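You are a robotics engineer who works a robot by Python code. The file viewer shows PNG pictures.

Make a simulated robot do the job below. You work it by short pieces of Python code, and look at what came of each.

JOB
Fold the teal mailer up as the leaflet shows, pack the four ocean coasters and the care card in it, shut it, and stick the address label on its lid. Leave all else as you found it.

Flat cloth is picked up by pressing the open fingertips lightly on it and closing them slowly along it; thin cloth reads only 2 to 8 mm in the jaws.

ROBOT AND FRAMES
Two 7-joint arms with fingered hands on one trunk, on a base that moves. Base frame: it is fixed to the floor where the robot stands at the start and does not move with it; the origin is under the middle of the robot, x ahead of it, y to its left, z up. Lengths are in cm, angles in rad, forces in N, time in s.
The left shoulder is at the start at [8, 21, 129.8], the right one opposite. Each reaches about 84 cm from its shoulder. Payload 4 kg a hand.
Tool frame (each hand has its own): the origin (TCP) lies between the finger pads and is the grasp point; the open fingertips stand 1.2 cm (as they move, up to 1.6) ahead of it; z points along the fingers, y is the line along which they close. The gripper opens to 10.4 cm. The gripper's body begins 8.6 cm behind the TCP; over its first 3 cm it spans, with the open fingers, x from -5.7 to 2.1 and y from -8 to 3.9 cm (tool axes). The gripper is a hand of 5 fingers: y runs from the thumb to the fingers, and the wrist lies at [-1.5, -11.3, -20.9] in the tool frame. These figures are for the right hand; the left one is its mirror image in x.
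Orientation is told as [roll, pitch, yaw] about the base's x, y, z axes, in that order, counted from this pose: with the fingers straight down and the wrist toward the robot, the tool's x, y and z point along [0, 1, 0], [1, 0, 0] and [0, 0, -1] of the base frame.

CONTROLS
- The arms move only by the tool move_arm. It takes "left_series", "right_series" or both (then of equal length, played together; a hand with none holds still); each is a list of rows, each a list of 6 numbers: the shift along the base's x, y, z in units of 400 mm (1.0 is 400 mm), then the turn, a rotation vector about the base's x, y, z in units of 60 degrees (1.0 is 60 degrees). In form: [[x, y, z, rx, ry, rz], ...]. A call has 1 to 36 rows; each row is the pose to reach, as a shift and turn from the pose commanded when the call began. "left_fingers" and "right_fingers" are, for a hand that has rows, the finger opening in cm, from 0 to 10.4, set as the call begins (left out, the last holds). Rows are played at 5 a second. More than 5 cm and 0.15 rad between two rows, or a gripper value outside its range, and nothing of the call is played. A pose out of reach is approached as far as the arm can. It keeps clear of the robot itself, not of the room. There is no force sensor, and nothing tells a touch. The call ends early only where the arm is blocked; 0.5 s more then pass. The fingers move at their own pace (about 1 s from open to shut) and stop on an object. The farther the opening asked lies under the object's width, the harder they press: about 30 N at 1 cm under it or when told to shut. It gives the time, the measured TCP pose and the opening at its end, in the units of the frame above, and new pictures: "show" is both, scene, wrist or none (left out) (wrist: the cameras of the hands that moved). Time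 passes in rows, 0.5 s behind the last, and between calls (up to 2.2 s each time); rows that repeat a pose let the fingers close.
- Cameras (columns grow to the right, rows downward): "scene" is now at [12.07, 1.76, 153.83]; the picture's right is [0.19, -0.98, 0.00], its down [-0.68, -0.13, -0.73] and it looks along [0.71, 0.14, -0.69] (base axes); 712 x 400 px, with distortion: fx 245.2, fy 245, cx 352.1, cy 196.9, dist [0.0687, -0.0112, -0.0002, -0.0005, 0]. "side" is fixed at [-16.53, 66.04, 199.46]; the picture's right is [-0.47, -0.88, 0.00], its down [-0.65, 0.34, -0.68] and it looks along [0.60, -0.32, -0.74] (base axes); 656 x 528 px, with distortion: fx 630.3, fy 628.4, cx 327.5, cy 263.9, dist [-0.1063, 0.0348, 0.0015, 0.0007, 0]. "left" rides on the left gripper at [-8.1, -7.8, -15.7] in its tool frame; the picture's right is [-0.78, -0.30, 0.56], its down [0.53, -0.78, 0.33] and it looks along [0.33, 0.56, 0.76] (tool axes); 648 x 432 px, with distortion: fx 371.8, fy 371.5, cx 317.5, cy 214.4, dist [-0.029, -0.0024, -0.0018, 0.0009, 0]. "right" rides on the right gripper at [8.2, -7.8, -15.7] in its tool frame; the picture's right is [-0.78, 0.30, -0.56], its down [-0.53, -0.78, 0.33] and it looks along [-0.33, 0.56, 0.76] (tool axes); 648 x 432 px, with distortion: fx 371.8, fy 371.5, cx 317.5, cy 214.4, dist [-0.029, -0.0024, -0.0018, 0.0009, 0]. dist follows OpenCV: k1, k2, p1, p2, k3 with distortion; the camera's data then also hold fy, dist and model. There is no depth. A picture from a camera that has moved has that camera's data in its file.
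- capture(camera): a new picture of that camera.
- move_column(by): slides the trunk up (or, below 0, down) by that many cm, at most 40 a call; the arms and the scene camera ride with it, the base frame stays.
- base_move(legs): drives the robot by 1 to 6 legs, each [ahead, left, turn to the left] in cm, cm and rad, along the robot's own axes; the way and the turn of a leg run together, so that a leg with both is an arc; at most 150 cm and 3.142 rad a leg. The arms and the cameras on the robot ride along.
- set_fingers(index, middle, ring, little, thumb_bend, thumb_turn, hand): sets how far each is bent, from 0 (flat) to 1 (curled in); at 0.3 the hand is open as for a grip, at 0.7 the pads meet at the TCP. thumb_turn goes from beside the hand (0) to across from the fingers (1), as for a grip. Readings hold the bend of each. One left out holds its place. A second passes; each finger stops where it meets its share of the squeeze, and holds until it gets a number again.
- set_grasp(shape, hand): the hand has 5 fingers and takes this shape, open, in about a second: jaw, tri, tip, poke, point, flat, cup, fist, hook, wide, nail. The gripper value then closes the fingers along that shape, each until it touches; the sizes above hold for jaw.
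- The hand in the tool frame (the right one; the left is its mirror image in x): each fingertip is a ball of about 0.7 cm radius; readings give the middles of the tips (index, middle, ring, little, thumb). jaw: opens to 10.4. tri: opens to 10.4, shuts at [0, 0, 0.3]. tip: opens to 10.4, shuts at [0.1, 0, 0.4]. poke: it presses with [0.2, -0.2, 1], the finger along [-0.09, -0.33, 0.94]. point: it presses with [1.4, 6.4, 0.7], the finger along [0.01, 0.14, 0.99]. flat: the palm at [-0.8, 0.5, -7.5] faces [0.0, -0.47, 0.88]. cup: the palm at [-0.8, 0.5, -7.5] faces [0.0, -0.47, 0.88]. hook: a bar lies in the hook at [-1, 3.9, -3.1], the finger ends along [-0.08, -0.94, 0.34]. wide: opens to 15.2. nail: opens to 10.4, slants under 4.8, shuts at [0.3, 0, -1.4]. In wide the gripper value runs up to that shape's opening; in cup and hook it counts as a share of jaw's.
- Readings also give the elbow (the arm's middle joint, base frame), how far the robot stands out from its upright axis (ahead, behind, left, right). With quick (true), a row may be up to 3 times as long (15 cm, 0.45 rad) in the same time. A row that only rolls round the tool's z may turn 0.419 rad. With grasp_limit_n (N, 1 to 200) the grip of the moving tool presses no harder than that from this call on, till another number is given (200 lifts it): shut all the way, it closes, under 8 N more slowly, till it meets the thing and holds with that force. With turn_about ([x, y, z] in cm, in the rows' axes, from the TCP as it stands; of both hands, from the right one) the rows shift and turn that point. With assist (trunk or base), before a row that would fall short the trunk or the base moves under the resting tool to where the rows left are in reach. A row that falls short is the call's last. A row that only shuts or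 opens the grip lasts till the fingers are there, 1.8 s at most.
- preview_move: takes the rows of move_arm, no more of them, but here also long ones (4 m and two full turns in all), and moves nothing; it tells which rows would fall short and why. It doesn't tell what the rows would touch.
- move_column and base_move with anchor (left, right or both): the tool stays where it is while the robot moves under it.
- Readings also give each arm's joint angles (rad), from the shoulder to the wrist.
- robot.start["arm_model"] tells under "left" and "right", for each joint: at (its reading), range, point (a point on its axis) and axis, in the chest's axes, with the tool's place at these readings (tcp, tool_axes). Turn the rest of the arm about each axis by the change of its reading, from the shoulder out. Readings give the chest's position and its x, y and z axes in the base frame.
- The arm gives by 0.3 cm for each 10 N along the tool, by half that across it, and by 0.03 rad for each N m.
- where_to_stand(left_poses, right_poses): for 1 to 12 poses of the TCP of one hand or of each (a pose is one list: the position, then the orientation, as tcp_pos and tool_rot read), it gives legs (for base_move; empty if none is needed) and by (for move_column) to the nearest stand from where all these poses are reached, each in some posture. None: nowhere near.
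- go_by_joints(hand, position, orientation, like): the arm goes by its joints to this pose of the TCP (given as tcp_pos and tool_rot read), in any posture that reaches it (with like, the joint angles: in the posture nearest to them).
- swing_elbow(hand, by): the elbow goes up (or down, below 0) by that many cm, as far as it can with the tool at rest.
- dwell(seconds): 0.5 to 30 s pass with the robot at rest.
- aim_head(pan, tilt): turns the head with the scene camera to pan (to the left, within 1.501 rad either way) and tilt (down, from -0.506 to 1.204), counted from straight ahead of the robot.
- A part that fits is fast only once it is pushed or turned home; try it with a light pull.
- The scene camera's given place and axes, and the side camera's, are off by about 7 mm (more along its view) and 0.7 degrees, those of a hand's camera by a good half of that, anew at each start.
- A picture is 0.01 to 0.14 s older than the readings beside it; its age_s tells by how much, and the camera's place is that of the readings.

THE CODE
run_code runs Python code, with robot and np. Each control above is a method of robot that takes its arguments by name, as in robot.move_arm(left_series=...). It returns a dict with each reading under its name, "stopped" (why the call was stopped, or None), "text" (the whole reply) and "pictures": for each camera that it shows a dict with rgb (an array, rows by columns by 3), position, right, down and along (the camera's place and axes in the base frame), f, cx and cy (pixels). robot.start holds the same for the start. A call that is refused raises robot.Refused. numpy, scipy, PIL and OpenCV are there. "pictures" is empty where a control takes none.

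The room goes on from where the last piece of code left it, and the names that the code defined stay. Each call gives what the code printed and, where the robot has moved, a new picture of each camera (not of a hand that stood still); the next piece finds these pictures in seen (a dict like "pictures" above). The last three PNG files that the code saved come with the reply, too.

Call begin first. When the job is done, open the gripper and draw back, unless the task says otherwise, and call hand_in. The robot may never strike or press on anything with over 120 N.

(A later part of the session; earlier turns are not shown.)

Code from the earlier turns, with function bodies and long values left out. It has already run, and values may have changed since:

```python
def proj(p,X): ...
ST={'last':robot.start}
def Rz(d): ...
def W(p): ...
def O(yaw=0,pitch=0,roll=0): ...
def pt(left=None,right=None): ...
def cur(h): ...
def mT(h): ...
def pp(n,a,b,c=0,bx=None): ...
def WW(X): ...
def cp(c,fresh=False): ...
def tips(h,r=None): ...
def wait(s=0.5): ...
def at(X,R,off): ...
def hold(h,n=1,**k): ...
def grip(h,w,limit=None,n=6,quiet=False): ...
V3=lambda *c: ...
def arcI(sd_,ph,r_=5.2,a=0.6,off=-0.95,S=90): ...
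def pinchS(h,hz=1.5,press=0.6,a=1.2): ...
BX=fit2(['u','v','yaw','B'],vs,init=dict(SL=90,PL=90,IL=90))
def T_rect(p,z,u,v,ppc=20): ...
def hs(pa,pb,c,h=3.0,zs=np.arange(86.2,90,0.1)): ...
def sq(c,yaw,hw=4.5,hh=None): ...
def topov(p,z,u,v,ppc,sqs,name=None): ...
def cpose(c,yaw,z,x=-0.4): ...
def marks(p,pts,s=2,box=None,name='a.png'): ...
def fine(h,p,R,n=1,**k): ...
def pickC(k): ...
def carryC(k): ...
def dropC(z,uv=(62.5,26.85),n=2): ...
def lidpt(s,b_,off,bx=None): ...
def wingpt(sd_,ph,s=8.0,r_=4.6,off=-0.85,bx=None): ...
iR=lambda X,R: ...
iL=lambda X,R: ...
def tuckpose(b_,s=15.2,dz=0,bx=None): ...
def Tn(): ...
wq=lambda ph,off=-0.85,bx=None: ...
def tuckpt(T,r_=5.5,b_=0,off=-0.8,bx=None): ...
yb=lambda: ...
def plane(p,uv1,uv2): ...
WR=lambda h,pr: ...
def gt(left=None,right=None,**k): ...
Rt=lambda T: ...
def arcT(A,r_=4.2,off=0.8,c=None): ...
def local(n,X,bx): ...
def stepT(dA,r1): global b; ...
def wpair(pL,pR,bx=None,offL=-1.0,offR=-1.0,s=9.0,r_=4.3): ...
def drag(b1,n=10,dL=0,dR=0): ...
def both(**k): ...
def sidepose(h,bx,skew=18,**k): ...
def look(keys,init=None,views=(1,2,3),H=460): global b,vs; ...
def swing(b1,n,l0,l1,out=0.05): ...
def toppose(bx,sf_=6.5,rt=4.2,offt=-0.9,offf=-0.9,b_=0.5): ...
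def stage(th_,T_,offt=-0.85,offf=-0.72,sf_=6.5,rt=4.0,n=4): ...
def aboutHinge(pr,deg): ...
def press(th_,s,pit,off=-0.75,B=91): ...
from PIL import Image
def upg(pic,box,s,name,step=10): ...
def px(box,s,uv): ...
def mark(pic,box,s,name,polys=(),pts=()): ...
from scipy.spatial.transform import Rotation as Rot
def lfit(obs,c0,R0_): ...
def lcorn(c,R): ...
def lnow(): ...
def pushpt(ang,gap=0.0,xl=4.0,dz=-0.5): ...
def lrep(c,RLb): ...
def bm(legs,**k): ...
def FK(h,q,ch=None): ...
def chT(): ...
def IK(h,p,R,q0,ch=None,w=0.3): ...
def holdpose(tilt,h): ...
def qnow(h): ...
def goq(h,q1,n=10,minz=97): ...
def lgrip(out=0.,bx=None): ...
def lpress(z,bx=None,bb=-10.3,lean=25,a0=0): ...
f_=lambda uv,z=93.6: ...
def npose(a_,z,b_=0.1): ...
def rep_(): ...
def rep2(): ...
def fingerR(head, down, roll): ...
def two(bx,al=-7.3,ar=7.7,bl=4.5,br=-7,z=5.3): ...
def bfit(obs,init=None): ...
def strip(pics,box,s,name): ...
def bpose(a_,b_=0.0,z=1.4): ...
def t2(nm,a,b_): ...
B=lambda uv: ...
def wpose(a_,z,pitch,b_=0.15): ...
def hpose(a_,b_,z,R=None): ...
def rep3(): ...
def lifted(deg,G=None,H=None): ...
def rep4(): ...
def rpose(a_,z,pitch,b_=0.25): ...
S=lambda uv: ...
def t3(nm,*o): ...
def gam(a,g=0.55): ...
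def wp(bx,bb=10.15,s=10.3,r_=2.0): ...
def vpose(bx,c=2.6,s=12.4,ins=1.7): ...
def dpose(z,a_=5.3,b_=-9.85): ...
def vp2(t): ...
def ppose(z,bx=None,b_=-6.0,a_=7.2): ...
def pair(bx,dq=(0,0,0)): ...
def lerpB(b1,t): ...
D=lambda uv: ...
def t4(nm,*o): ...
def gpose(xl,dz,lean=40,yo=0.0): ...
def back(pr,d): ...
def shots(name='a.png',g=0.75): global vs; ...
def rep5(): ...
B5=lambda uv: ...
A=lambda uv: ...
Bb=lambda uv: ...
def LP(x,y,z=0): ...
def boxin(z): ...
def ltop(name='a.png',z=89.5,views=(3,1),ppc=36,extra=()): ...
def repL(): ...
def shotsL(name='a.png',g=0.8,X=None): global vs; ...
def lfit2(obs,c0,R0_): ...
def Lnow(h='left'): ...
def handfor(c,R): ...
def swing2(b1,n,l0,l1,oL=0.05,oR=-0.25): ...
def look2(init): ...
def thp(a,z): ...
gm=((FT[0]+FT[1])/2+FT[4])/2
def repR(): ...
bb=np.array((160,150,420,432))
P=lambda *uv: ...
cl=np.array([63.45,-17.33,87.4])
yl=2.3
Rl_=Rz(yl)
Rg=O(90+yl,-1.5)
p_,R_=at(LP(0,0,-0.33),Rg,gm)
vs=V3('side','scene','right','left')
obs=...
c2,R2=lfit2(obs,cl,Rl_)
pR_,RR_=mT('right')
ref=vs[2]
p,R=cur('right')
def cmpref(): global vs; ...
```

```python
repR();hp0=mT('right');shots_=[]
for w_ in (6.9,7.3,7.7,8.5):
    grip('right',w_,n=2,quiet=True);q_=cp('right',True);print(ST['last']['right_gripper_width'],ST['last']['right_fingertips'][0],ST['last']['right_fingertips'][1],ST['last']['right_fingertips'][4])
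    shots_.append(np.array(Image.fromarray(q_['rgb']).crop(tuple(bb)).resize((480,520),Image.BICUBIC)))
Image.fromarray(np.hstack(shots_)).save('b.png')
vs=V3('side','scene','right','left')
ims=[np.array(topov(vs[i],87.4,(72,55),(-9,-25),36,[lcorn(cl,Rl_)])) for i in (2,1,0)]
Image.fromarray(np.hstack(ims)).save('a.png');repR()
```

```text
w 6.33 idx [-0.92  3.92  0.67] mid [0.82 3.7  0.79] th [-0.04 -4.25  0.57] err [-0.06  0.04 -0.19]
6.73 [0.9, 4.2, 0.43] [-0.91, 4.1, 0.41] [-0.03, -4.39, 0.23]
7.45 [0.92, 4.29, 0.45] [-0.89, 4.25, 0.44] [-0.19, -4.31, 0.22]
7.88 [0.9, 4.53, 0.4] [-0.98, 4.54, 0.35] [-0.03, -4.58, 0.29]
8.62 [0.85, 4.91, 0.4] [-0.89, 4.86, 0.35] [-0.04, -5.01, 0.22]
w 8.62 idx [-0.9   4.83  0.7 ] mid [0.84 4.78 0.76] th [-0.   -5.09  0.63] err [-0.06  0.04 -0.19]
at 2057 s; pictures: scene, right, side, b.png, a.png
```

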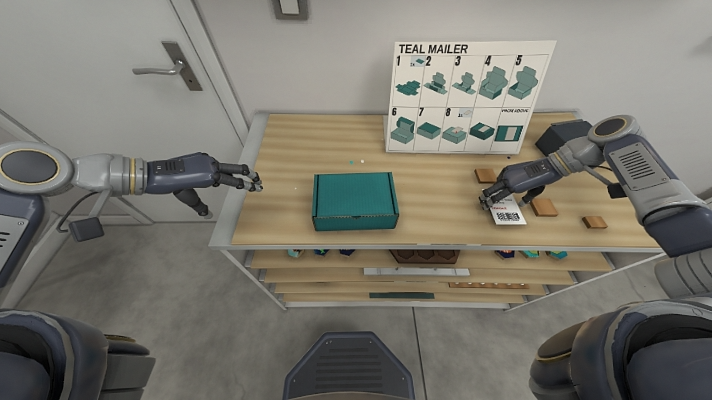

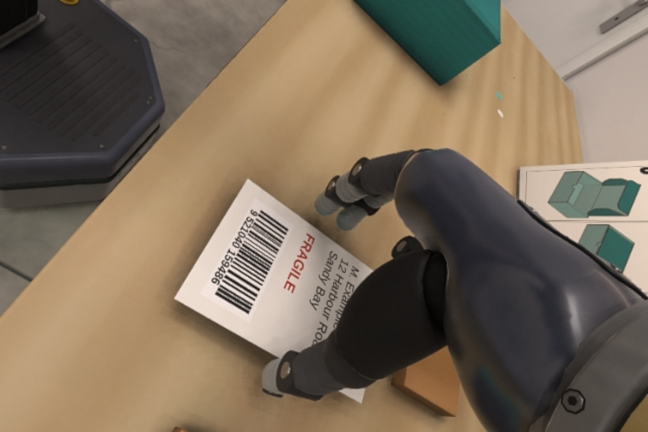

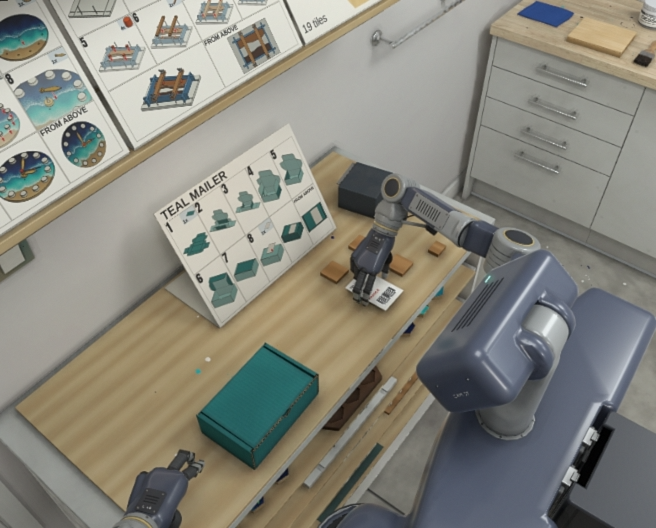

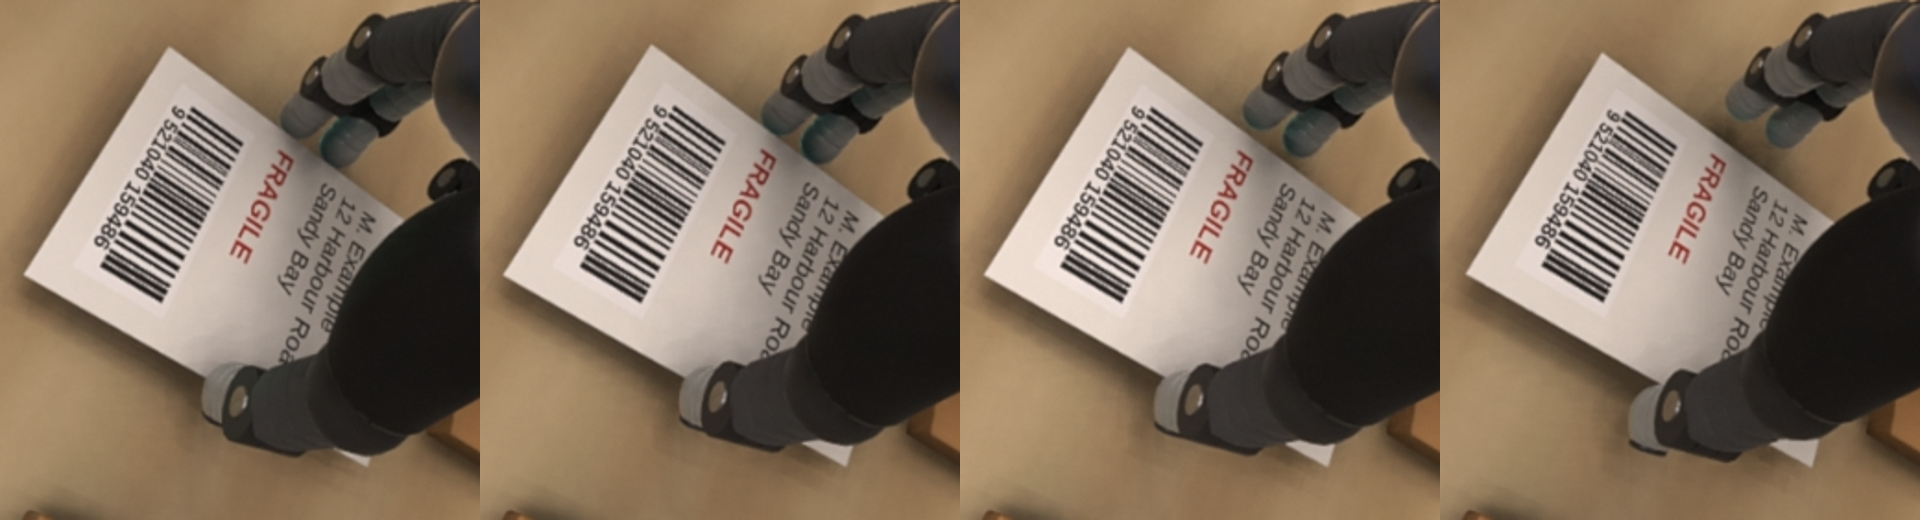

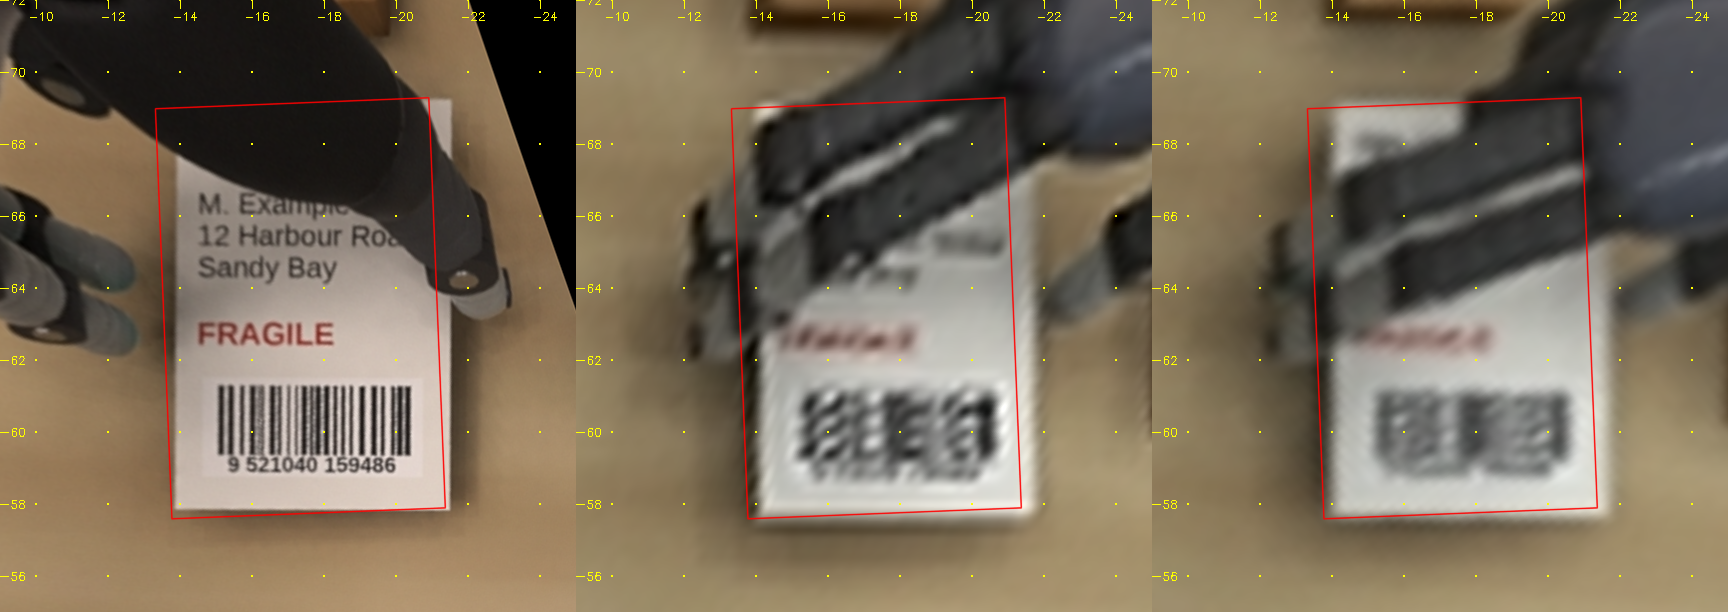

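```python
cl=np.array([63.53,-17.7,87.4]);yl=-0.3;Rl_=Rz(yl)
grip('right',9.2,n=3,quiet=True)
Rg=O(90+yl,-1.5)
p_,R_=at(LP(0,0.35,-0.33),Rg,gm)
gt(right=[(p_+[0,-0.12,1.0],R_),(p_+[0,-0.12,0.15],R_)],step=0.4,quiet=True);repR()
r=grip('right',6.4,limit=4,n=12,quiet=True);repR();print(ST['last']['right_fingertips'])
vs=V3('side','scene','right','left')
mark(vs[2],bb,4,'a.png',polys=[lcorn(*Lnow('right'))],pts=tips('right')[[0,1,4]])
```

```text
w 9.39 idx [-1.04  5.62 -0.3 ] mid [ 0.74  5.59 -0.25] th [-0.1  -5.13 -0.56] err [-0.14  0.01 -0.24]
w 6.35 idx [-1.02  4.07 -0.33] mid [ 0.76  4.07 -0.17] th [-0.13 -4.   -0.41] err [-0.15  0.01 -0.22]
[[0.88, 3.8, 0.37], [-0.9, 3.8, 0.21], [-2.52, -0.75, -5.7], [-3.73, -0.92, -6.28], [0.01, -4.27, 0.26]]
at 2062 s; pictures: scene, right, side, a.png
```

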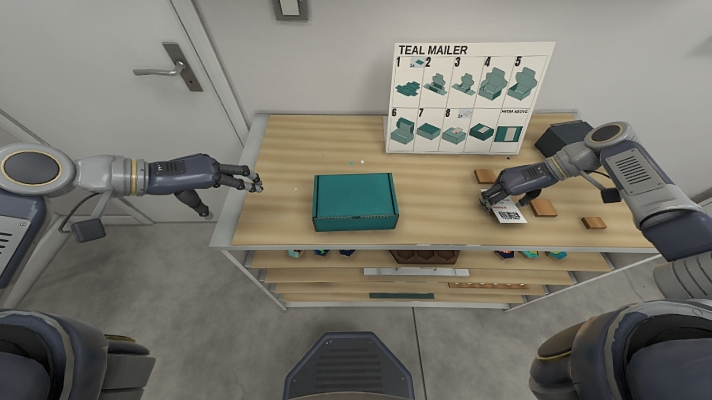

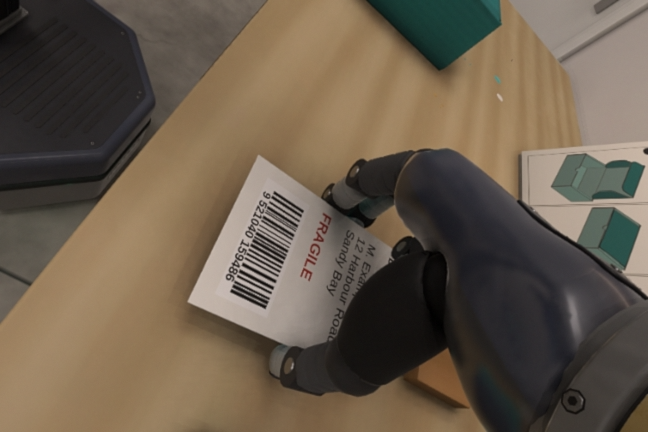

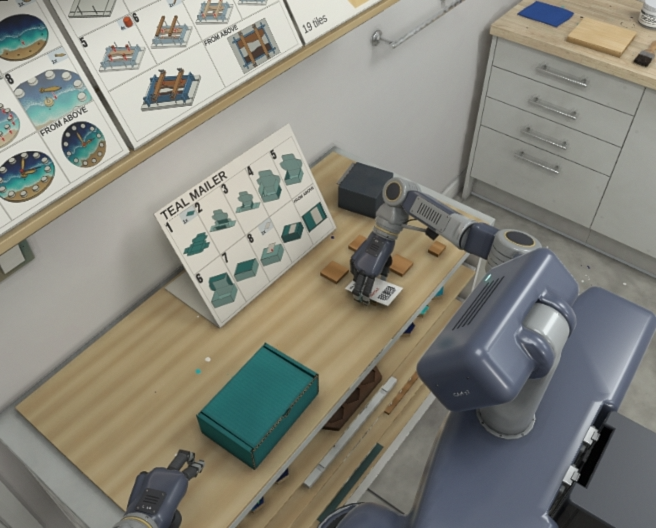

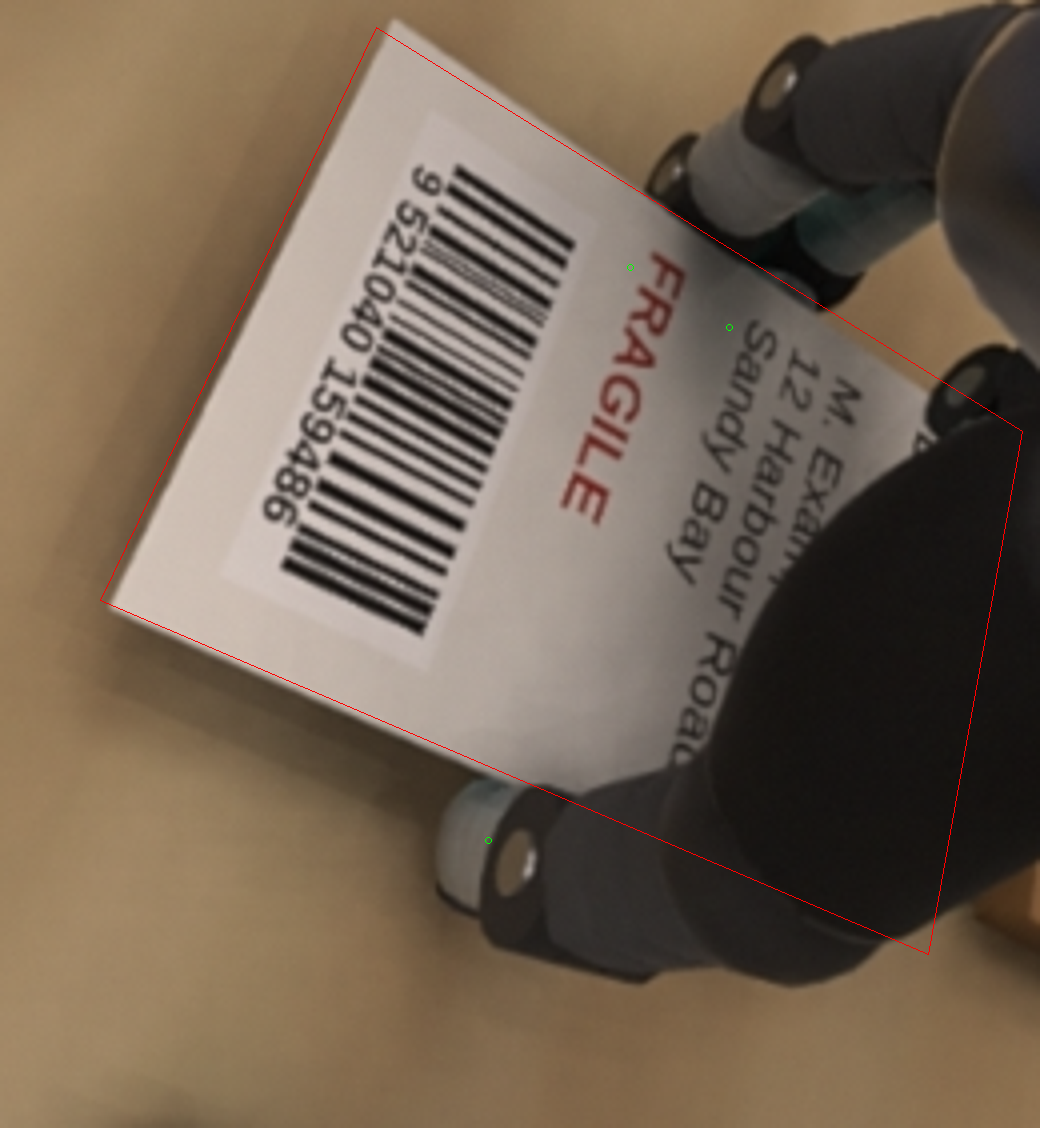

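```python
obs=[(vs[2],'BL',P(393,18)),(vs[2],'BR',P(108,606)),(vs[2],'L',P(926,398)),(vs[2],'L',P(646,197)),(vs[2],'R',P(480,778)),(vs[2],'R',P(300,694))]
c2,R2=lfit2(obs,cl,Rl_)
print(((tips('right')-c2)@R2).round(2)); print(np.array(lcorn(c2,R2)).round(2))
pR_,RR_=mT('right');LinH=(RR_.T@(c2-pR_),RR_.T@R2);ref=vs[2]
p,R=cur('right')
gt(right=[(p+[0,0,1.0],R)],step=0.5,quiet=True);wait(1.5)
cmpref()
```

```text
fit res 0.01 c [ 63.32 -17.64  88.58] ypr [3.1 4.1 3.8]
[[-0.45  3.94 -1.82]
 [ 1.31  3.86 -1.52]
 [ 2.22 -0.52  4.67]
 [ 3.37 -0.73  5.35]
 [-0.04 -4.15 -1.33]]
[[ 68.8  -13.54  88.42]
 [ 69.18 -21.12  87.92]
 [ 57.83 -21.74  88.75]
 [ 57.45 -14.16  89.25]]
6.35
at 2064 s; pictures: scene, right, side, a.png
```

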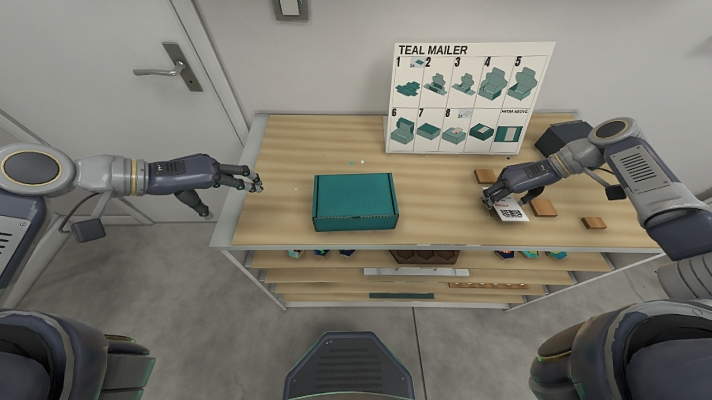

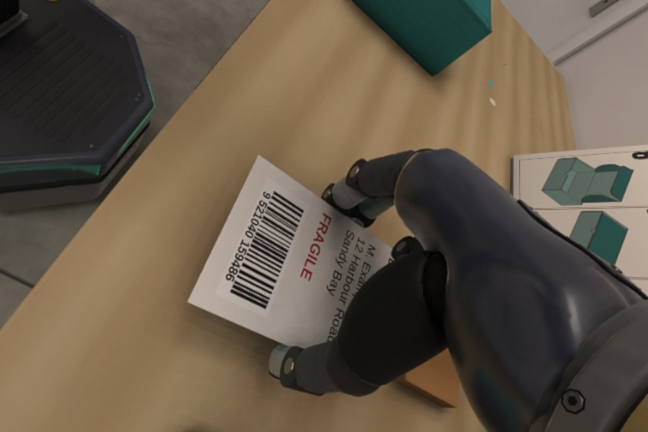

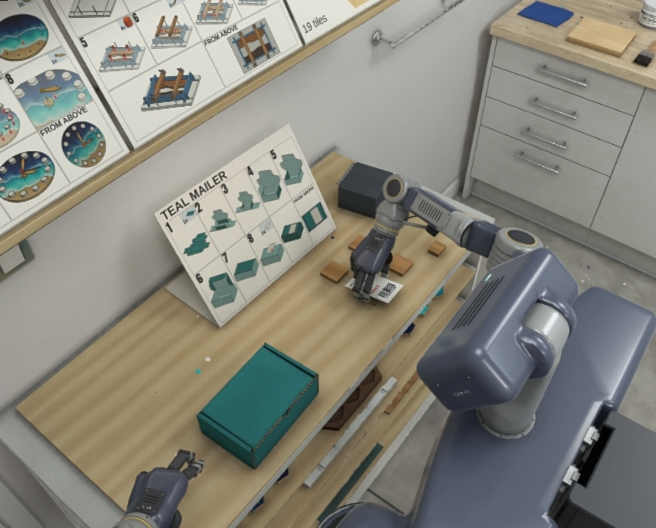

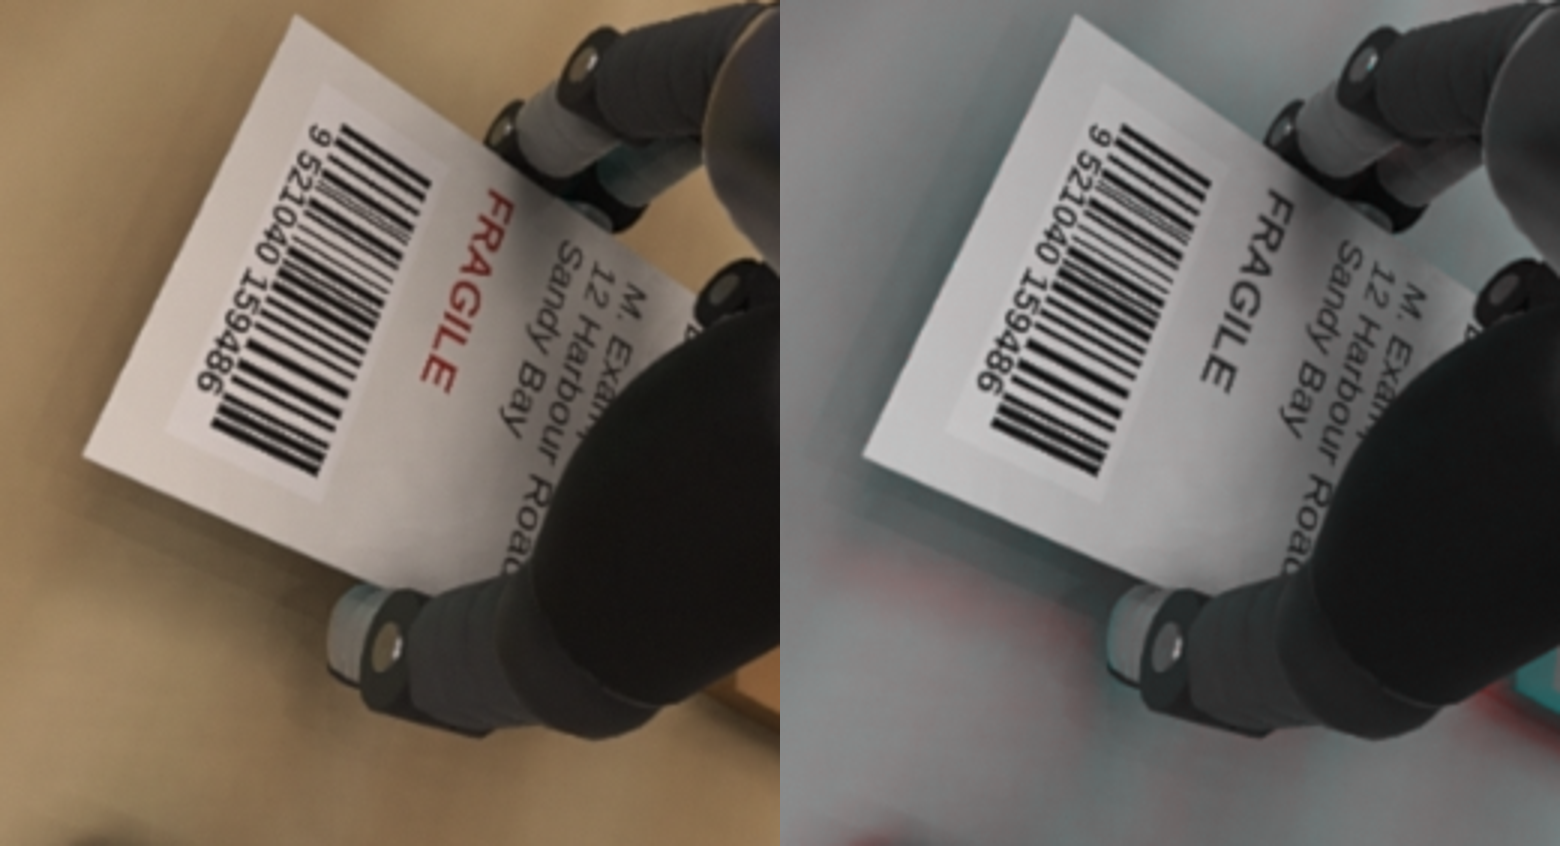

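```python
BX.update(u=63.39,v=22.65,yaw=-178.04,B=91,lid=90,F=91,T=90)
Rg=O(90+yb(),-1.5)
tg=pp('base',-0.1,1.95,0);print(tg)
p,R=cur('right')
ph=handfor(tg,Rg);ph[2]=97.2
w=[((p[0],p[1],93),R),((p[0],-8,97.2),Rg),(ph,Rg)]
pt(right=w+[(ph+[0,0,-3],Rg)])
gt(right=w,step=1.2)
cmpref()
def lidrect(z=93.3): return [pp('base',a,b_,z-86.35) for a,b_ in((-6.85,-9.25),(-6.85,9.25),(6.5,9.25),(6.5,-9.25))]
def outrect(z=93.5): return [pp('base',a,b_,z-86.35) for a,b_ in((-6.85,-10.3),(-6.85,10.3),(6.85,10.3),(6.85,-10.3))]
ims=[np.array(topov(vs[i],93.4,(73,54),(35,10),26,[outrect()])) for i in (2,1,3)]
Image.fromarray(np.hstack(ims)).save('b.png')
```

```text
[63.56 20.7  86.35]
every row is in reach
right fingertips at the last pose, as now bent (base frame): [[45.8, 49.3, 93.7], [47.4, 50.1, 93.8], [51.0, 46.7, 99.7], [52.1, 47.1, 100.3], [50.3, 42.5, 93.6]]
  right tcpT [63.46 20.9  96.99] err [-0.17 -0.02 -0.21] rerr° [ 0.1  0.3 -0.1] w 6.35 q [ 0.61  1.4  -1.46  1.49  1.86 -1.18 -0.81] elbT [ 48. -15. 114.]
6.35
at 2073 s; pictures: scene, right, side, a.png, b.png
```

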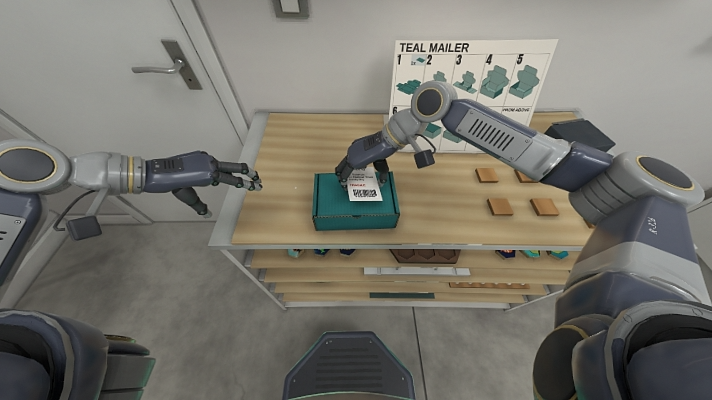

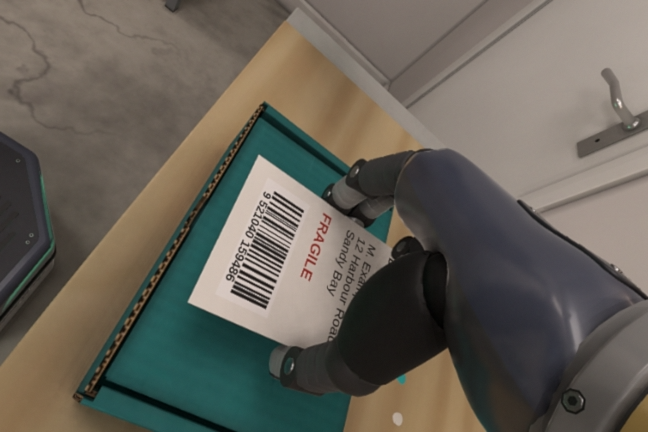

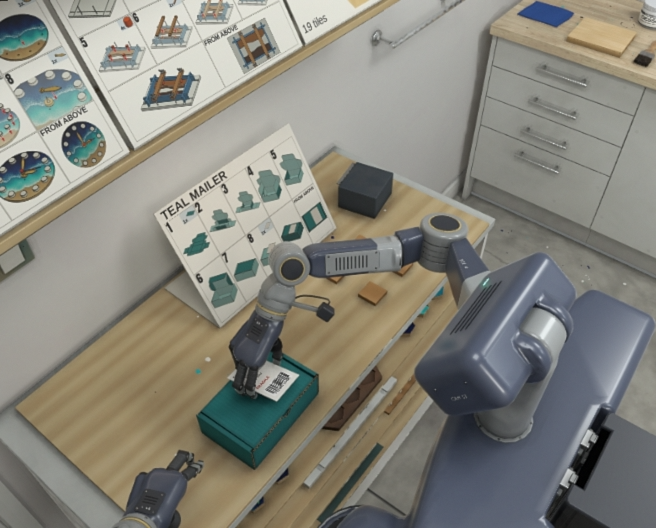

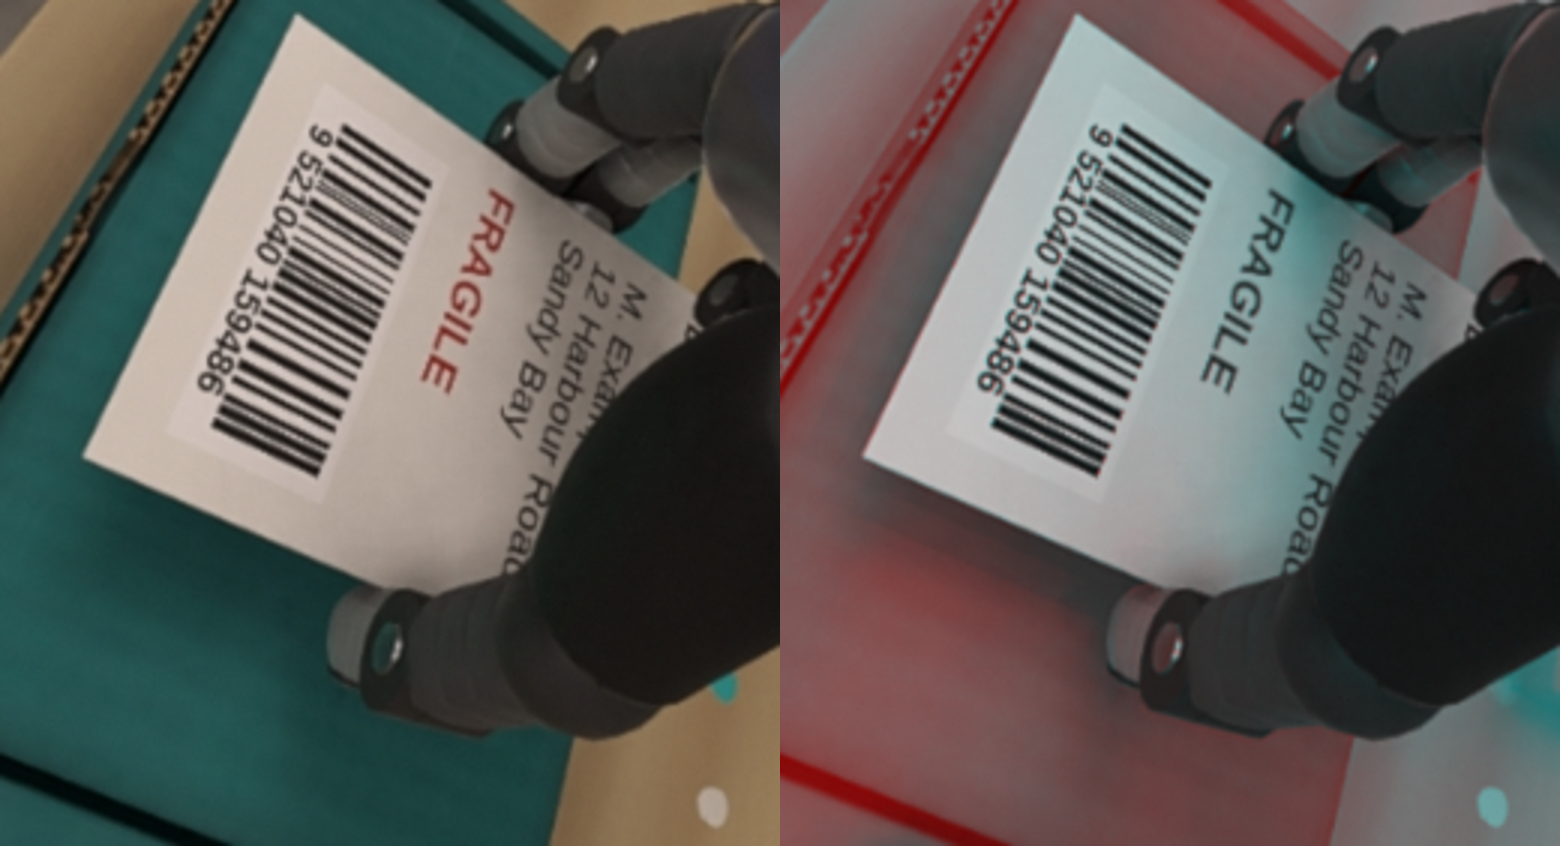

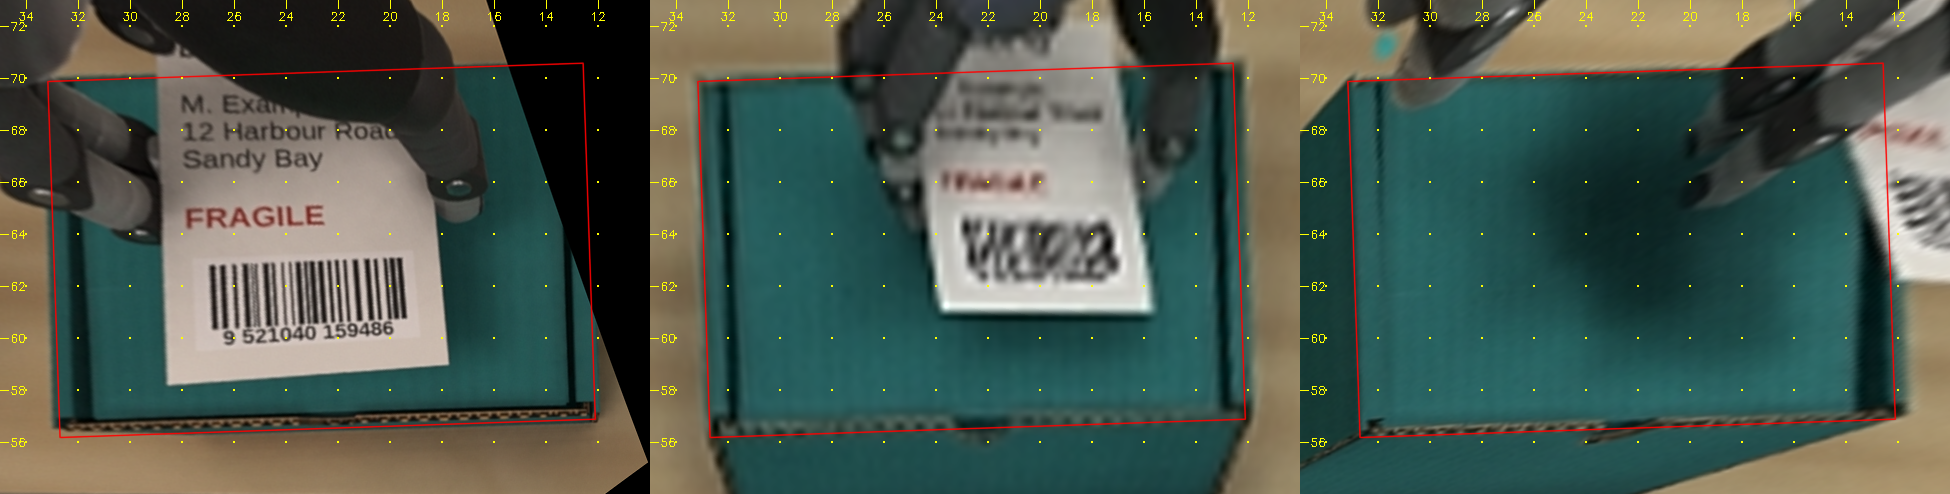

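```python
tg=np.array([63.75,20.6,0]);Rg=O(91.3,-1.0)
ph=handfor(tg,Rg);ph[2]=95.4
fine('right',ph,Rg,step=0.6)
T=tips('right');p,R=cur('right');c_,R_=Lnow('right');print(c_.round(2),T[[0,1,4]].round(2))
d=tg-c_;d[2]=94.22-T[[0,1,4],2].min()
gt(right=[(p+d,R)],step=0.3)
T=tips('right');c_,R_=Lnow('right');print(c_.round(2),Rot.from_matrix(R_).as_euler('ZYX',degrees=True).round(1),T[[0,1,4]].round(2))
cmpref()
fp=[np.array([q[0],q[1],93.3]) for q in lcorn(c_,R_)]
ims=[np.array(topov(vs[i],93.35,(73,54),(35,10),26,[fp])) for i in (2,1,3)]
Image.fromarray(np.hstack(ims)).save('b.png')
```

```text
fine right [63.77 20.71 95.55] want [63.83 20.8  95.4 ]
[63.7  20.51 96.79] [[62.8  24.5  95.25]
 [64.58 24.54 95.4 ]
 [63.86 16.45 95.22]]
  right tcpT [63.88 20.87 94.48] err [ 0.01  0.03 -0.22] rerr° [-0.   0.1  0.1] w 6.35 q [ 0.6   1.35 -1.49  1.48  1.82 -1.15 -0.83] elbT [ 47. -15. 113.]
[63.8  20.67 95.72] [4.6 4.5 3.4] [[62.91 24.66 94.18]
 [64.69 24.7  94.33]
 [63.97 16.61 94.15]]
6.35
at 2076 s; pictures: scene, right, side, a.png, b.png
```

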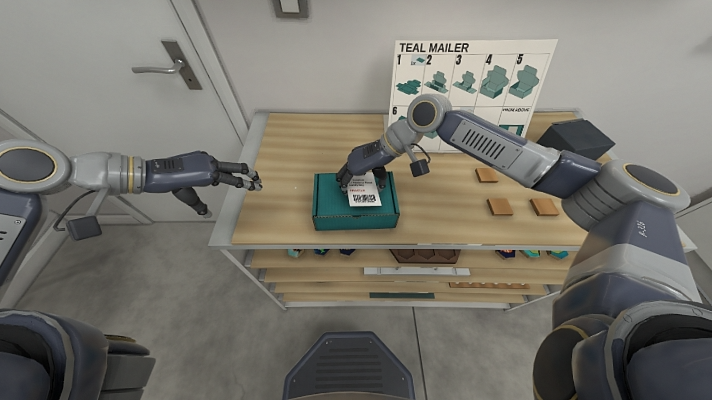

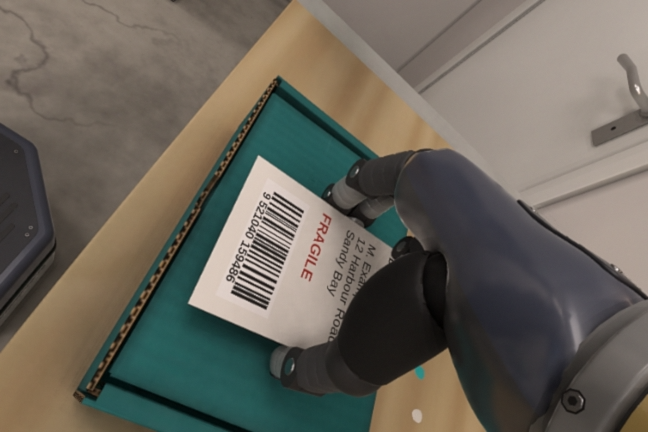

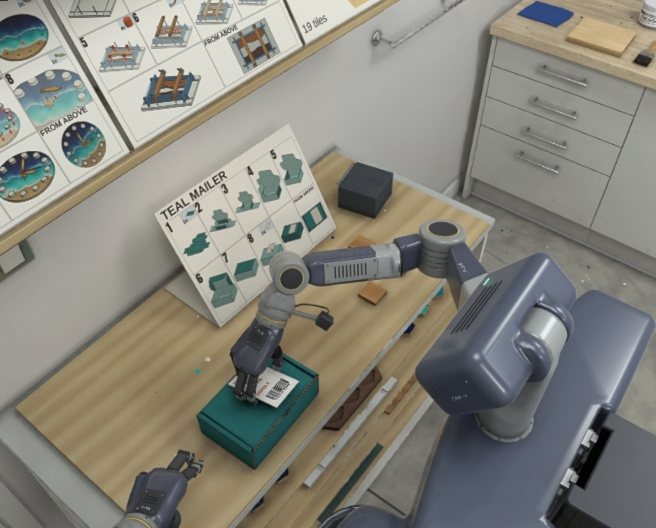

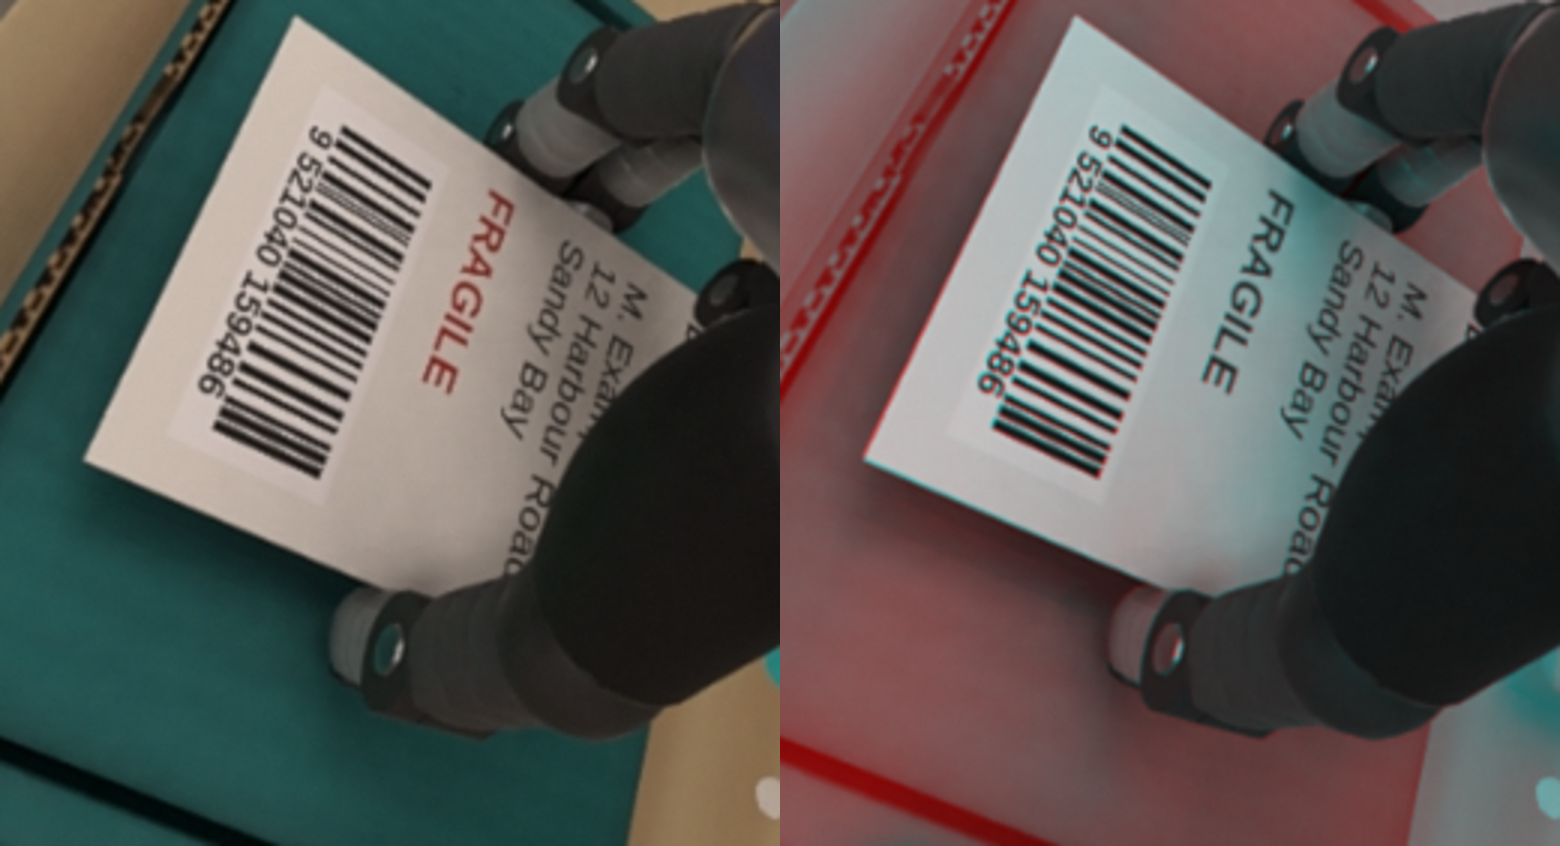

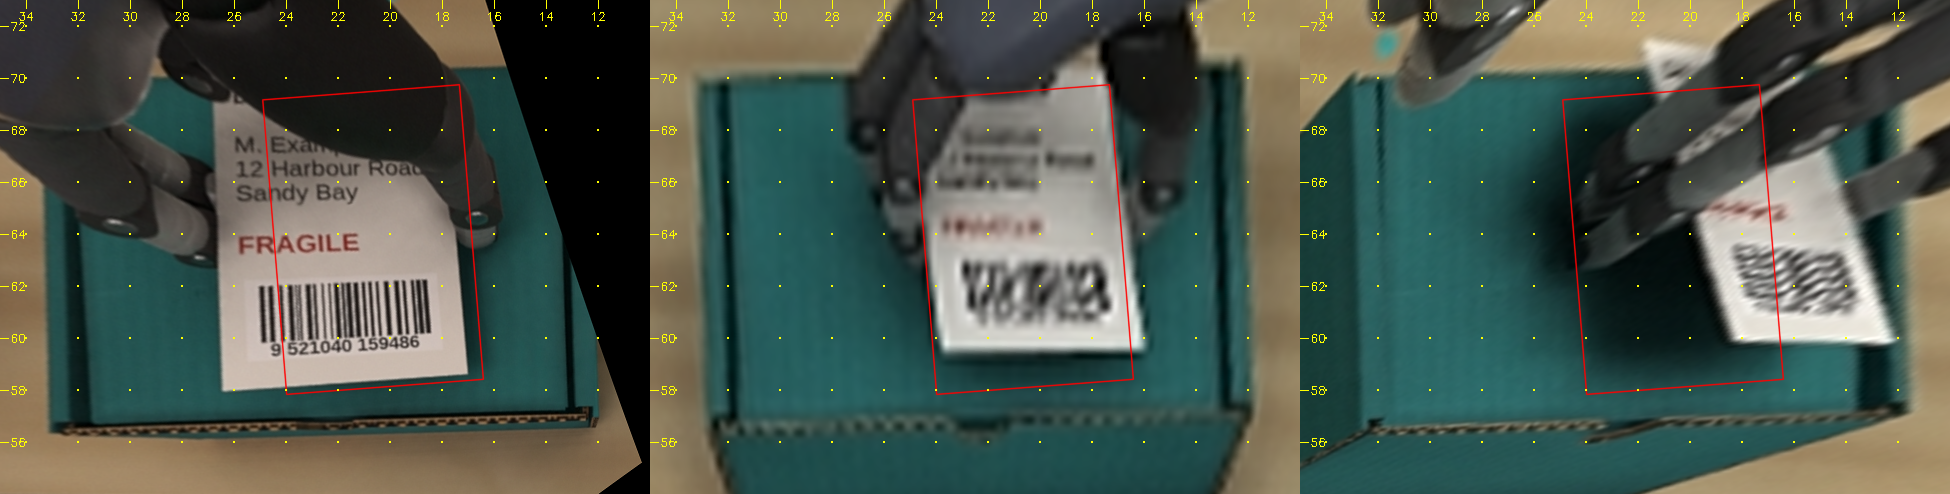

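```python
shots_=[]
def stepopen(w_):
    grip('right',w_,n=1,quiet=True);q_=cp('right',True);l_=cp('left',True);print(w_,ST['last']['right_gripper_width'],ST['last']['right_fingertips'][0],ST['last']['right_fingertips'][1],ST['last']['right_fingertips'][4])
    a=np.array(Image.fromarray(q_['rgb']).crop((140,130,420,432)).resize((700,755),Image.BICUBIC))
    c=np.array(proj(l_,[W(np.array([63.7,20.6,94.5]))])[0]).round().astype(int)
    c=np.array(Image.fromarray(gam(l_['rgb'],.7)).crop((c[0]-70,c[1]-75,c[0]+70,c[1]+76)).resize((700,755),Image.BICUBIC))
    Image.fromarray(np.hstack([a,c])).save('a.png')
stepopen(6.73)
```

```text
6.73 6.63 [0.89, 4.02, 0.46] [-0.89, 3.88, 0.39] [-0.09, -4.4, 0.25]
at 2077 s; pictures: scene, side, a.png
```

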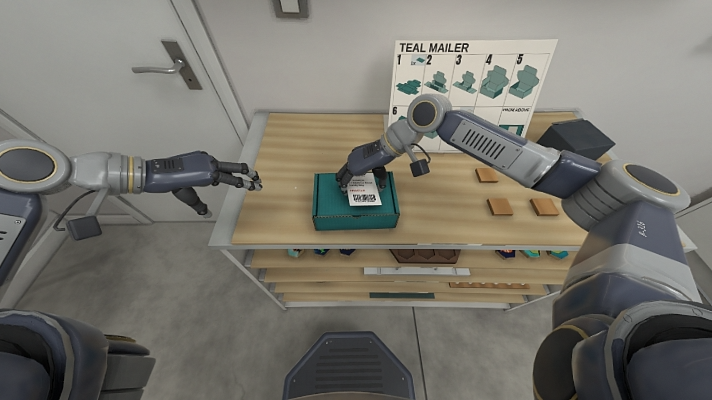

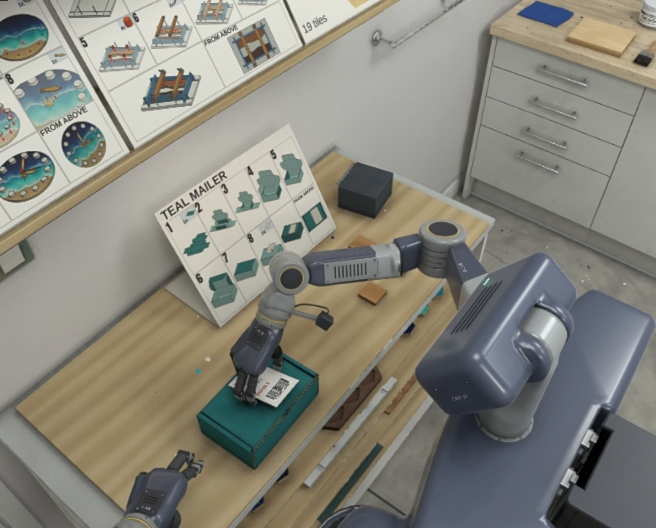

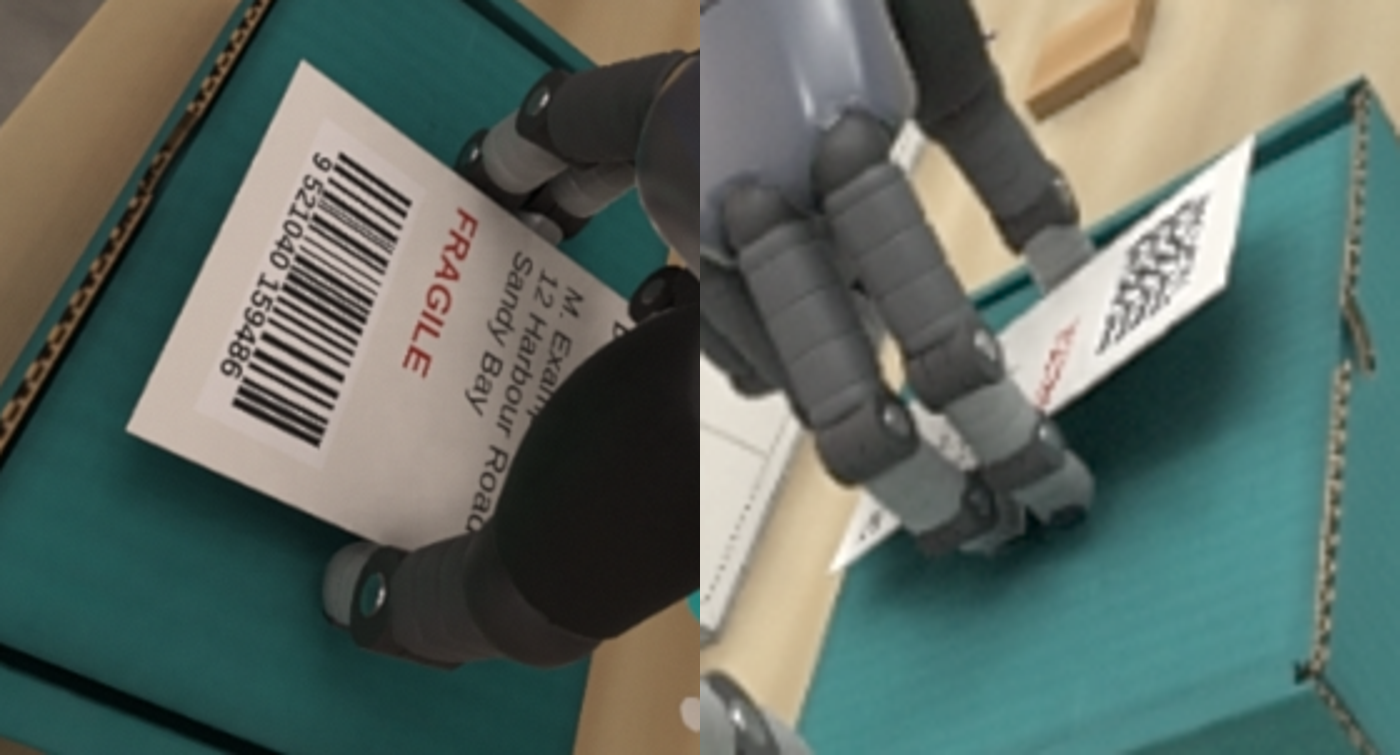

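```python
stepopen(7.05)
```

```text
7.05 7.1 [0.94, 4.26, 0.42] [-0.91, 4.16, 0.32] [-0.01, -4.7, 0.28]
at 2077 s; pictures: scene, right, side, a.png
```

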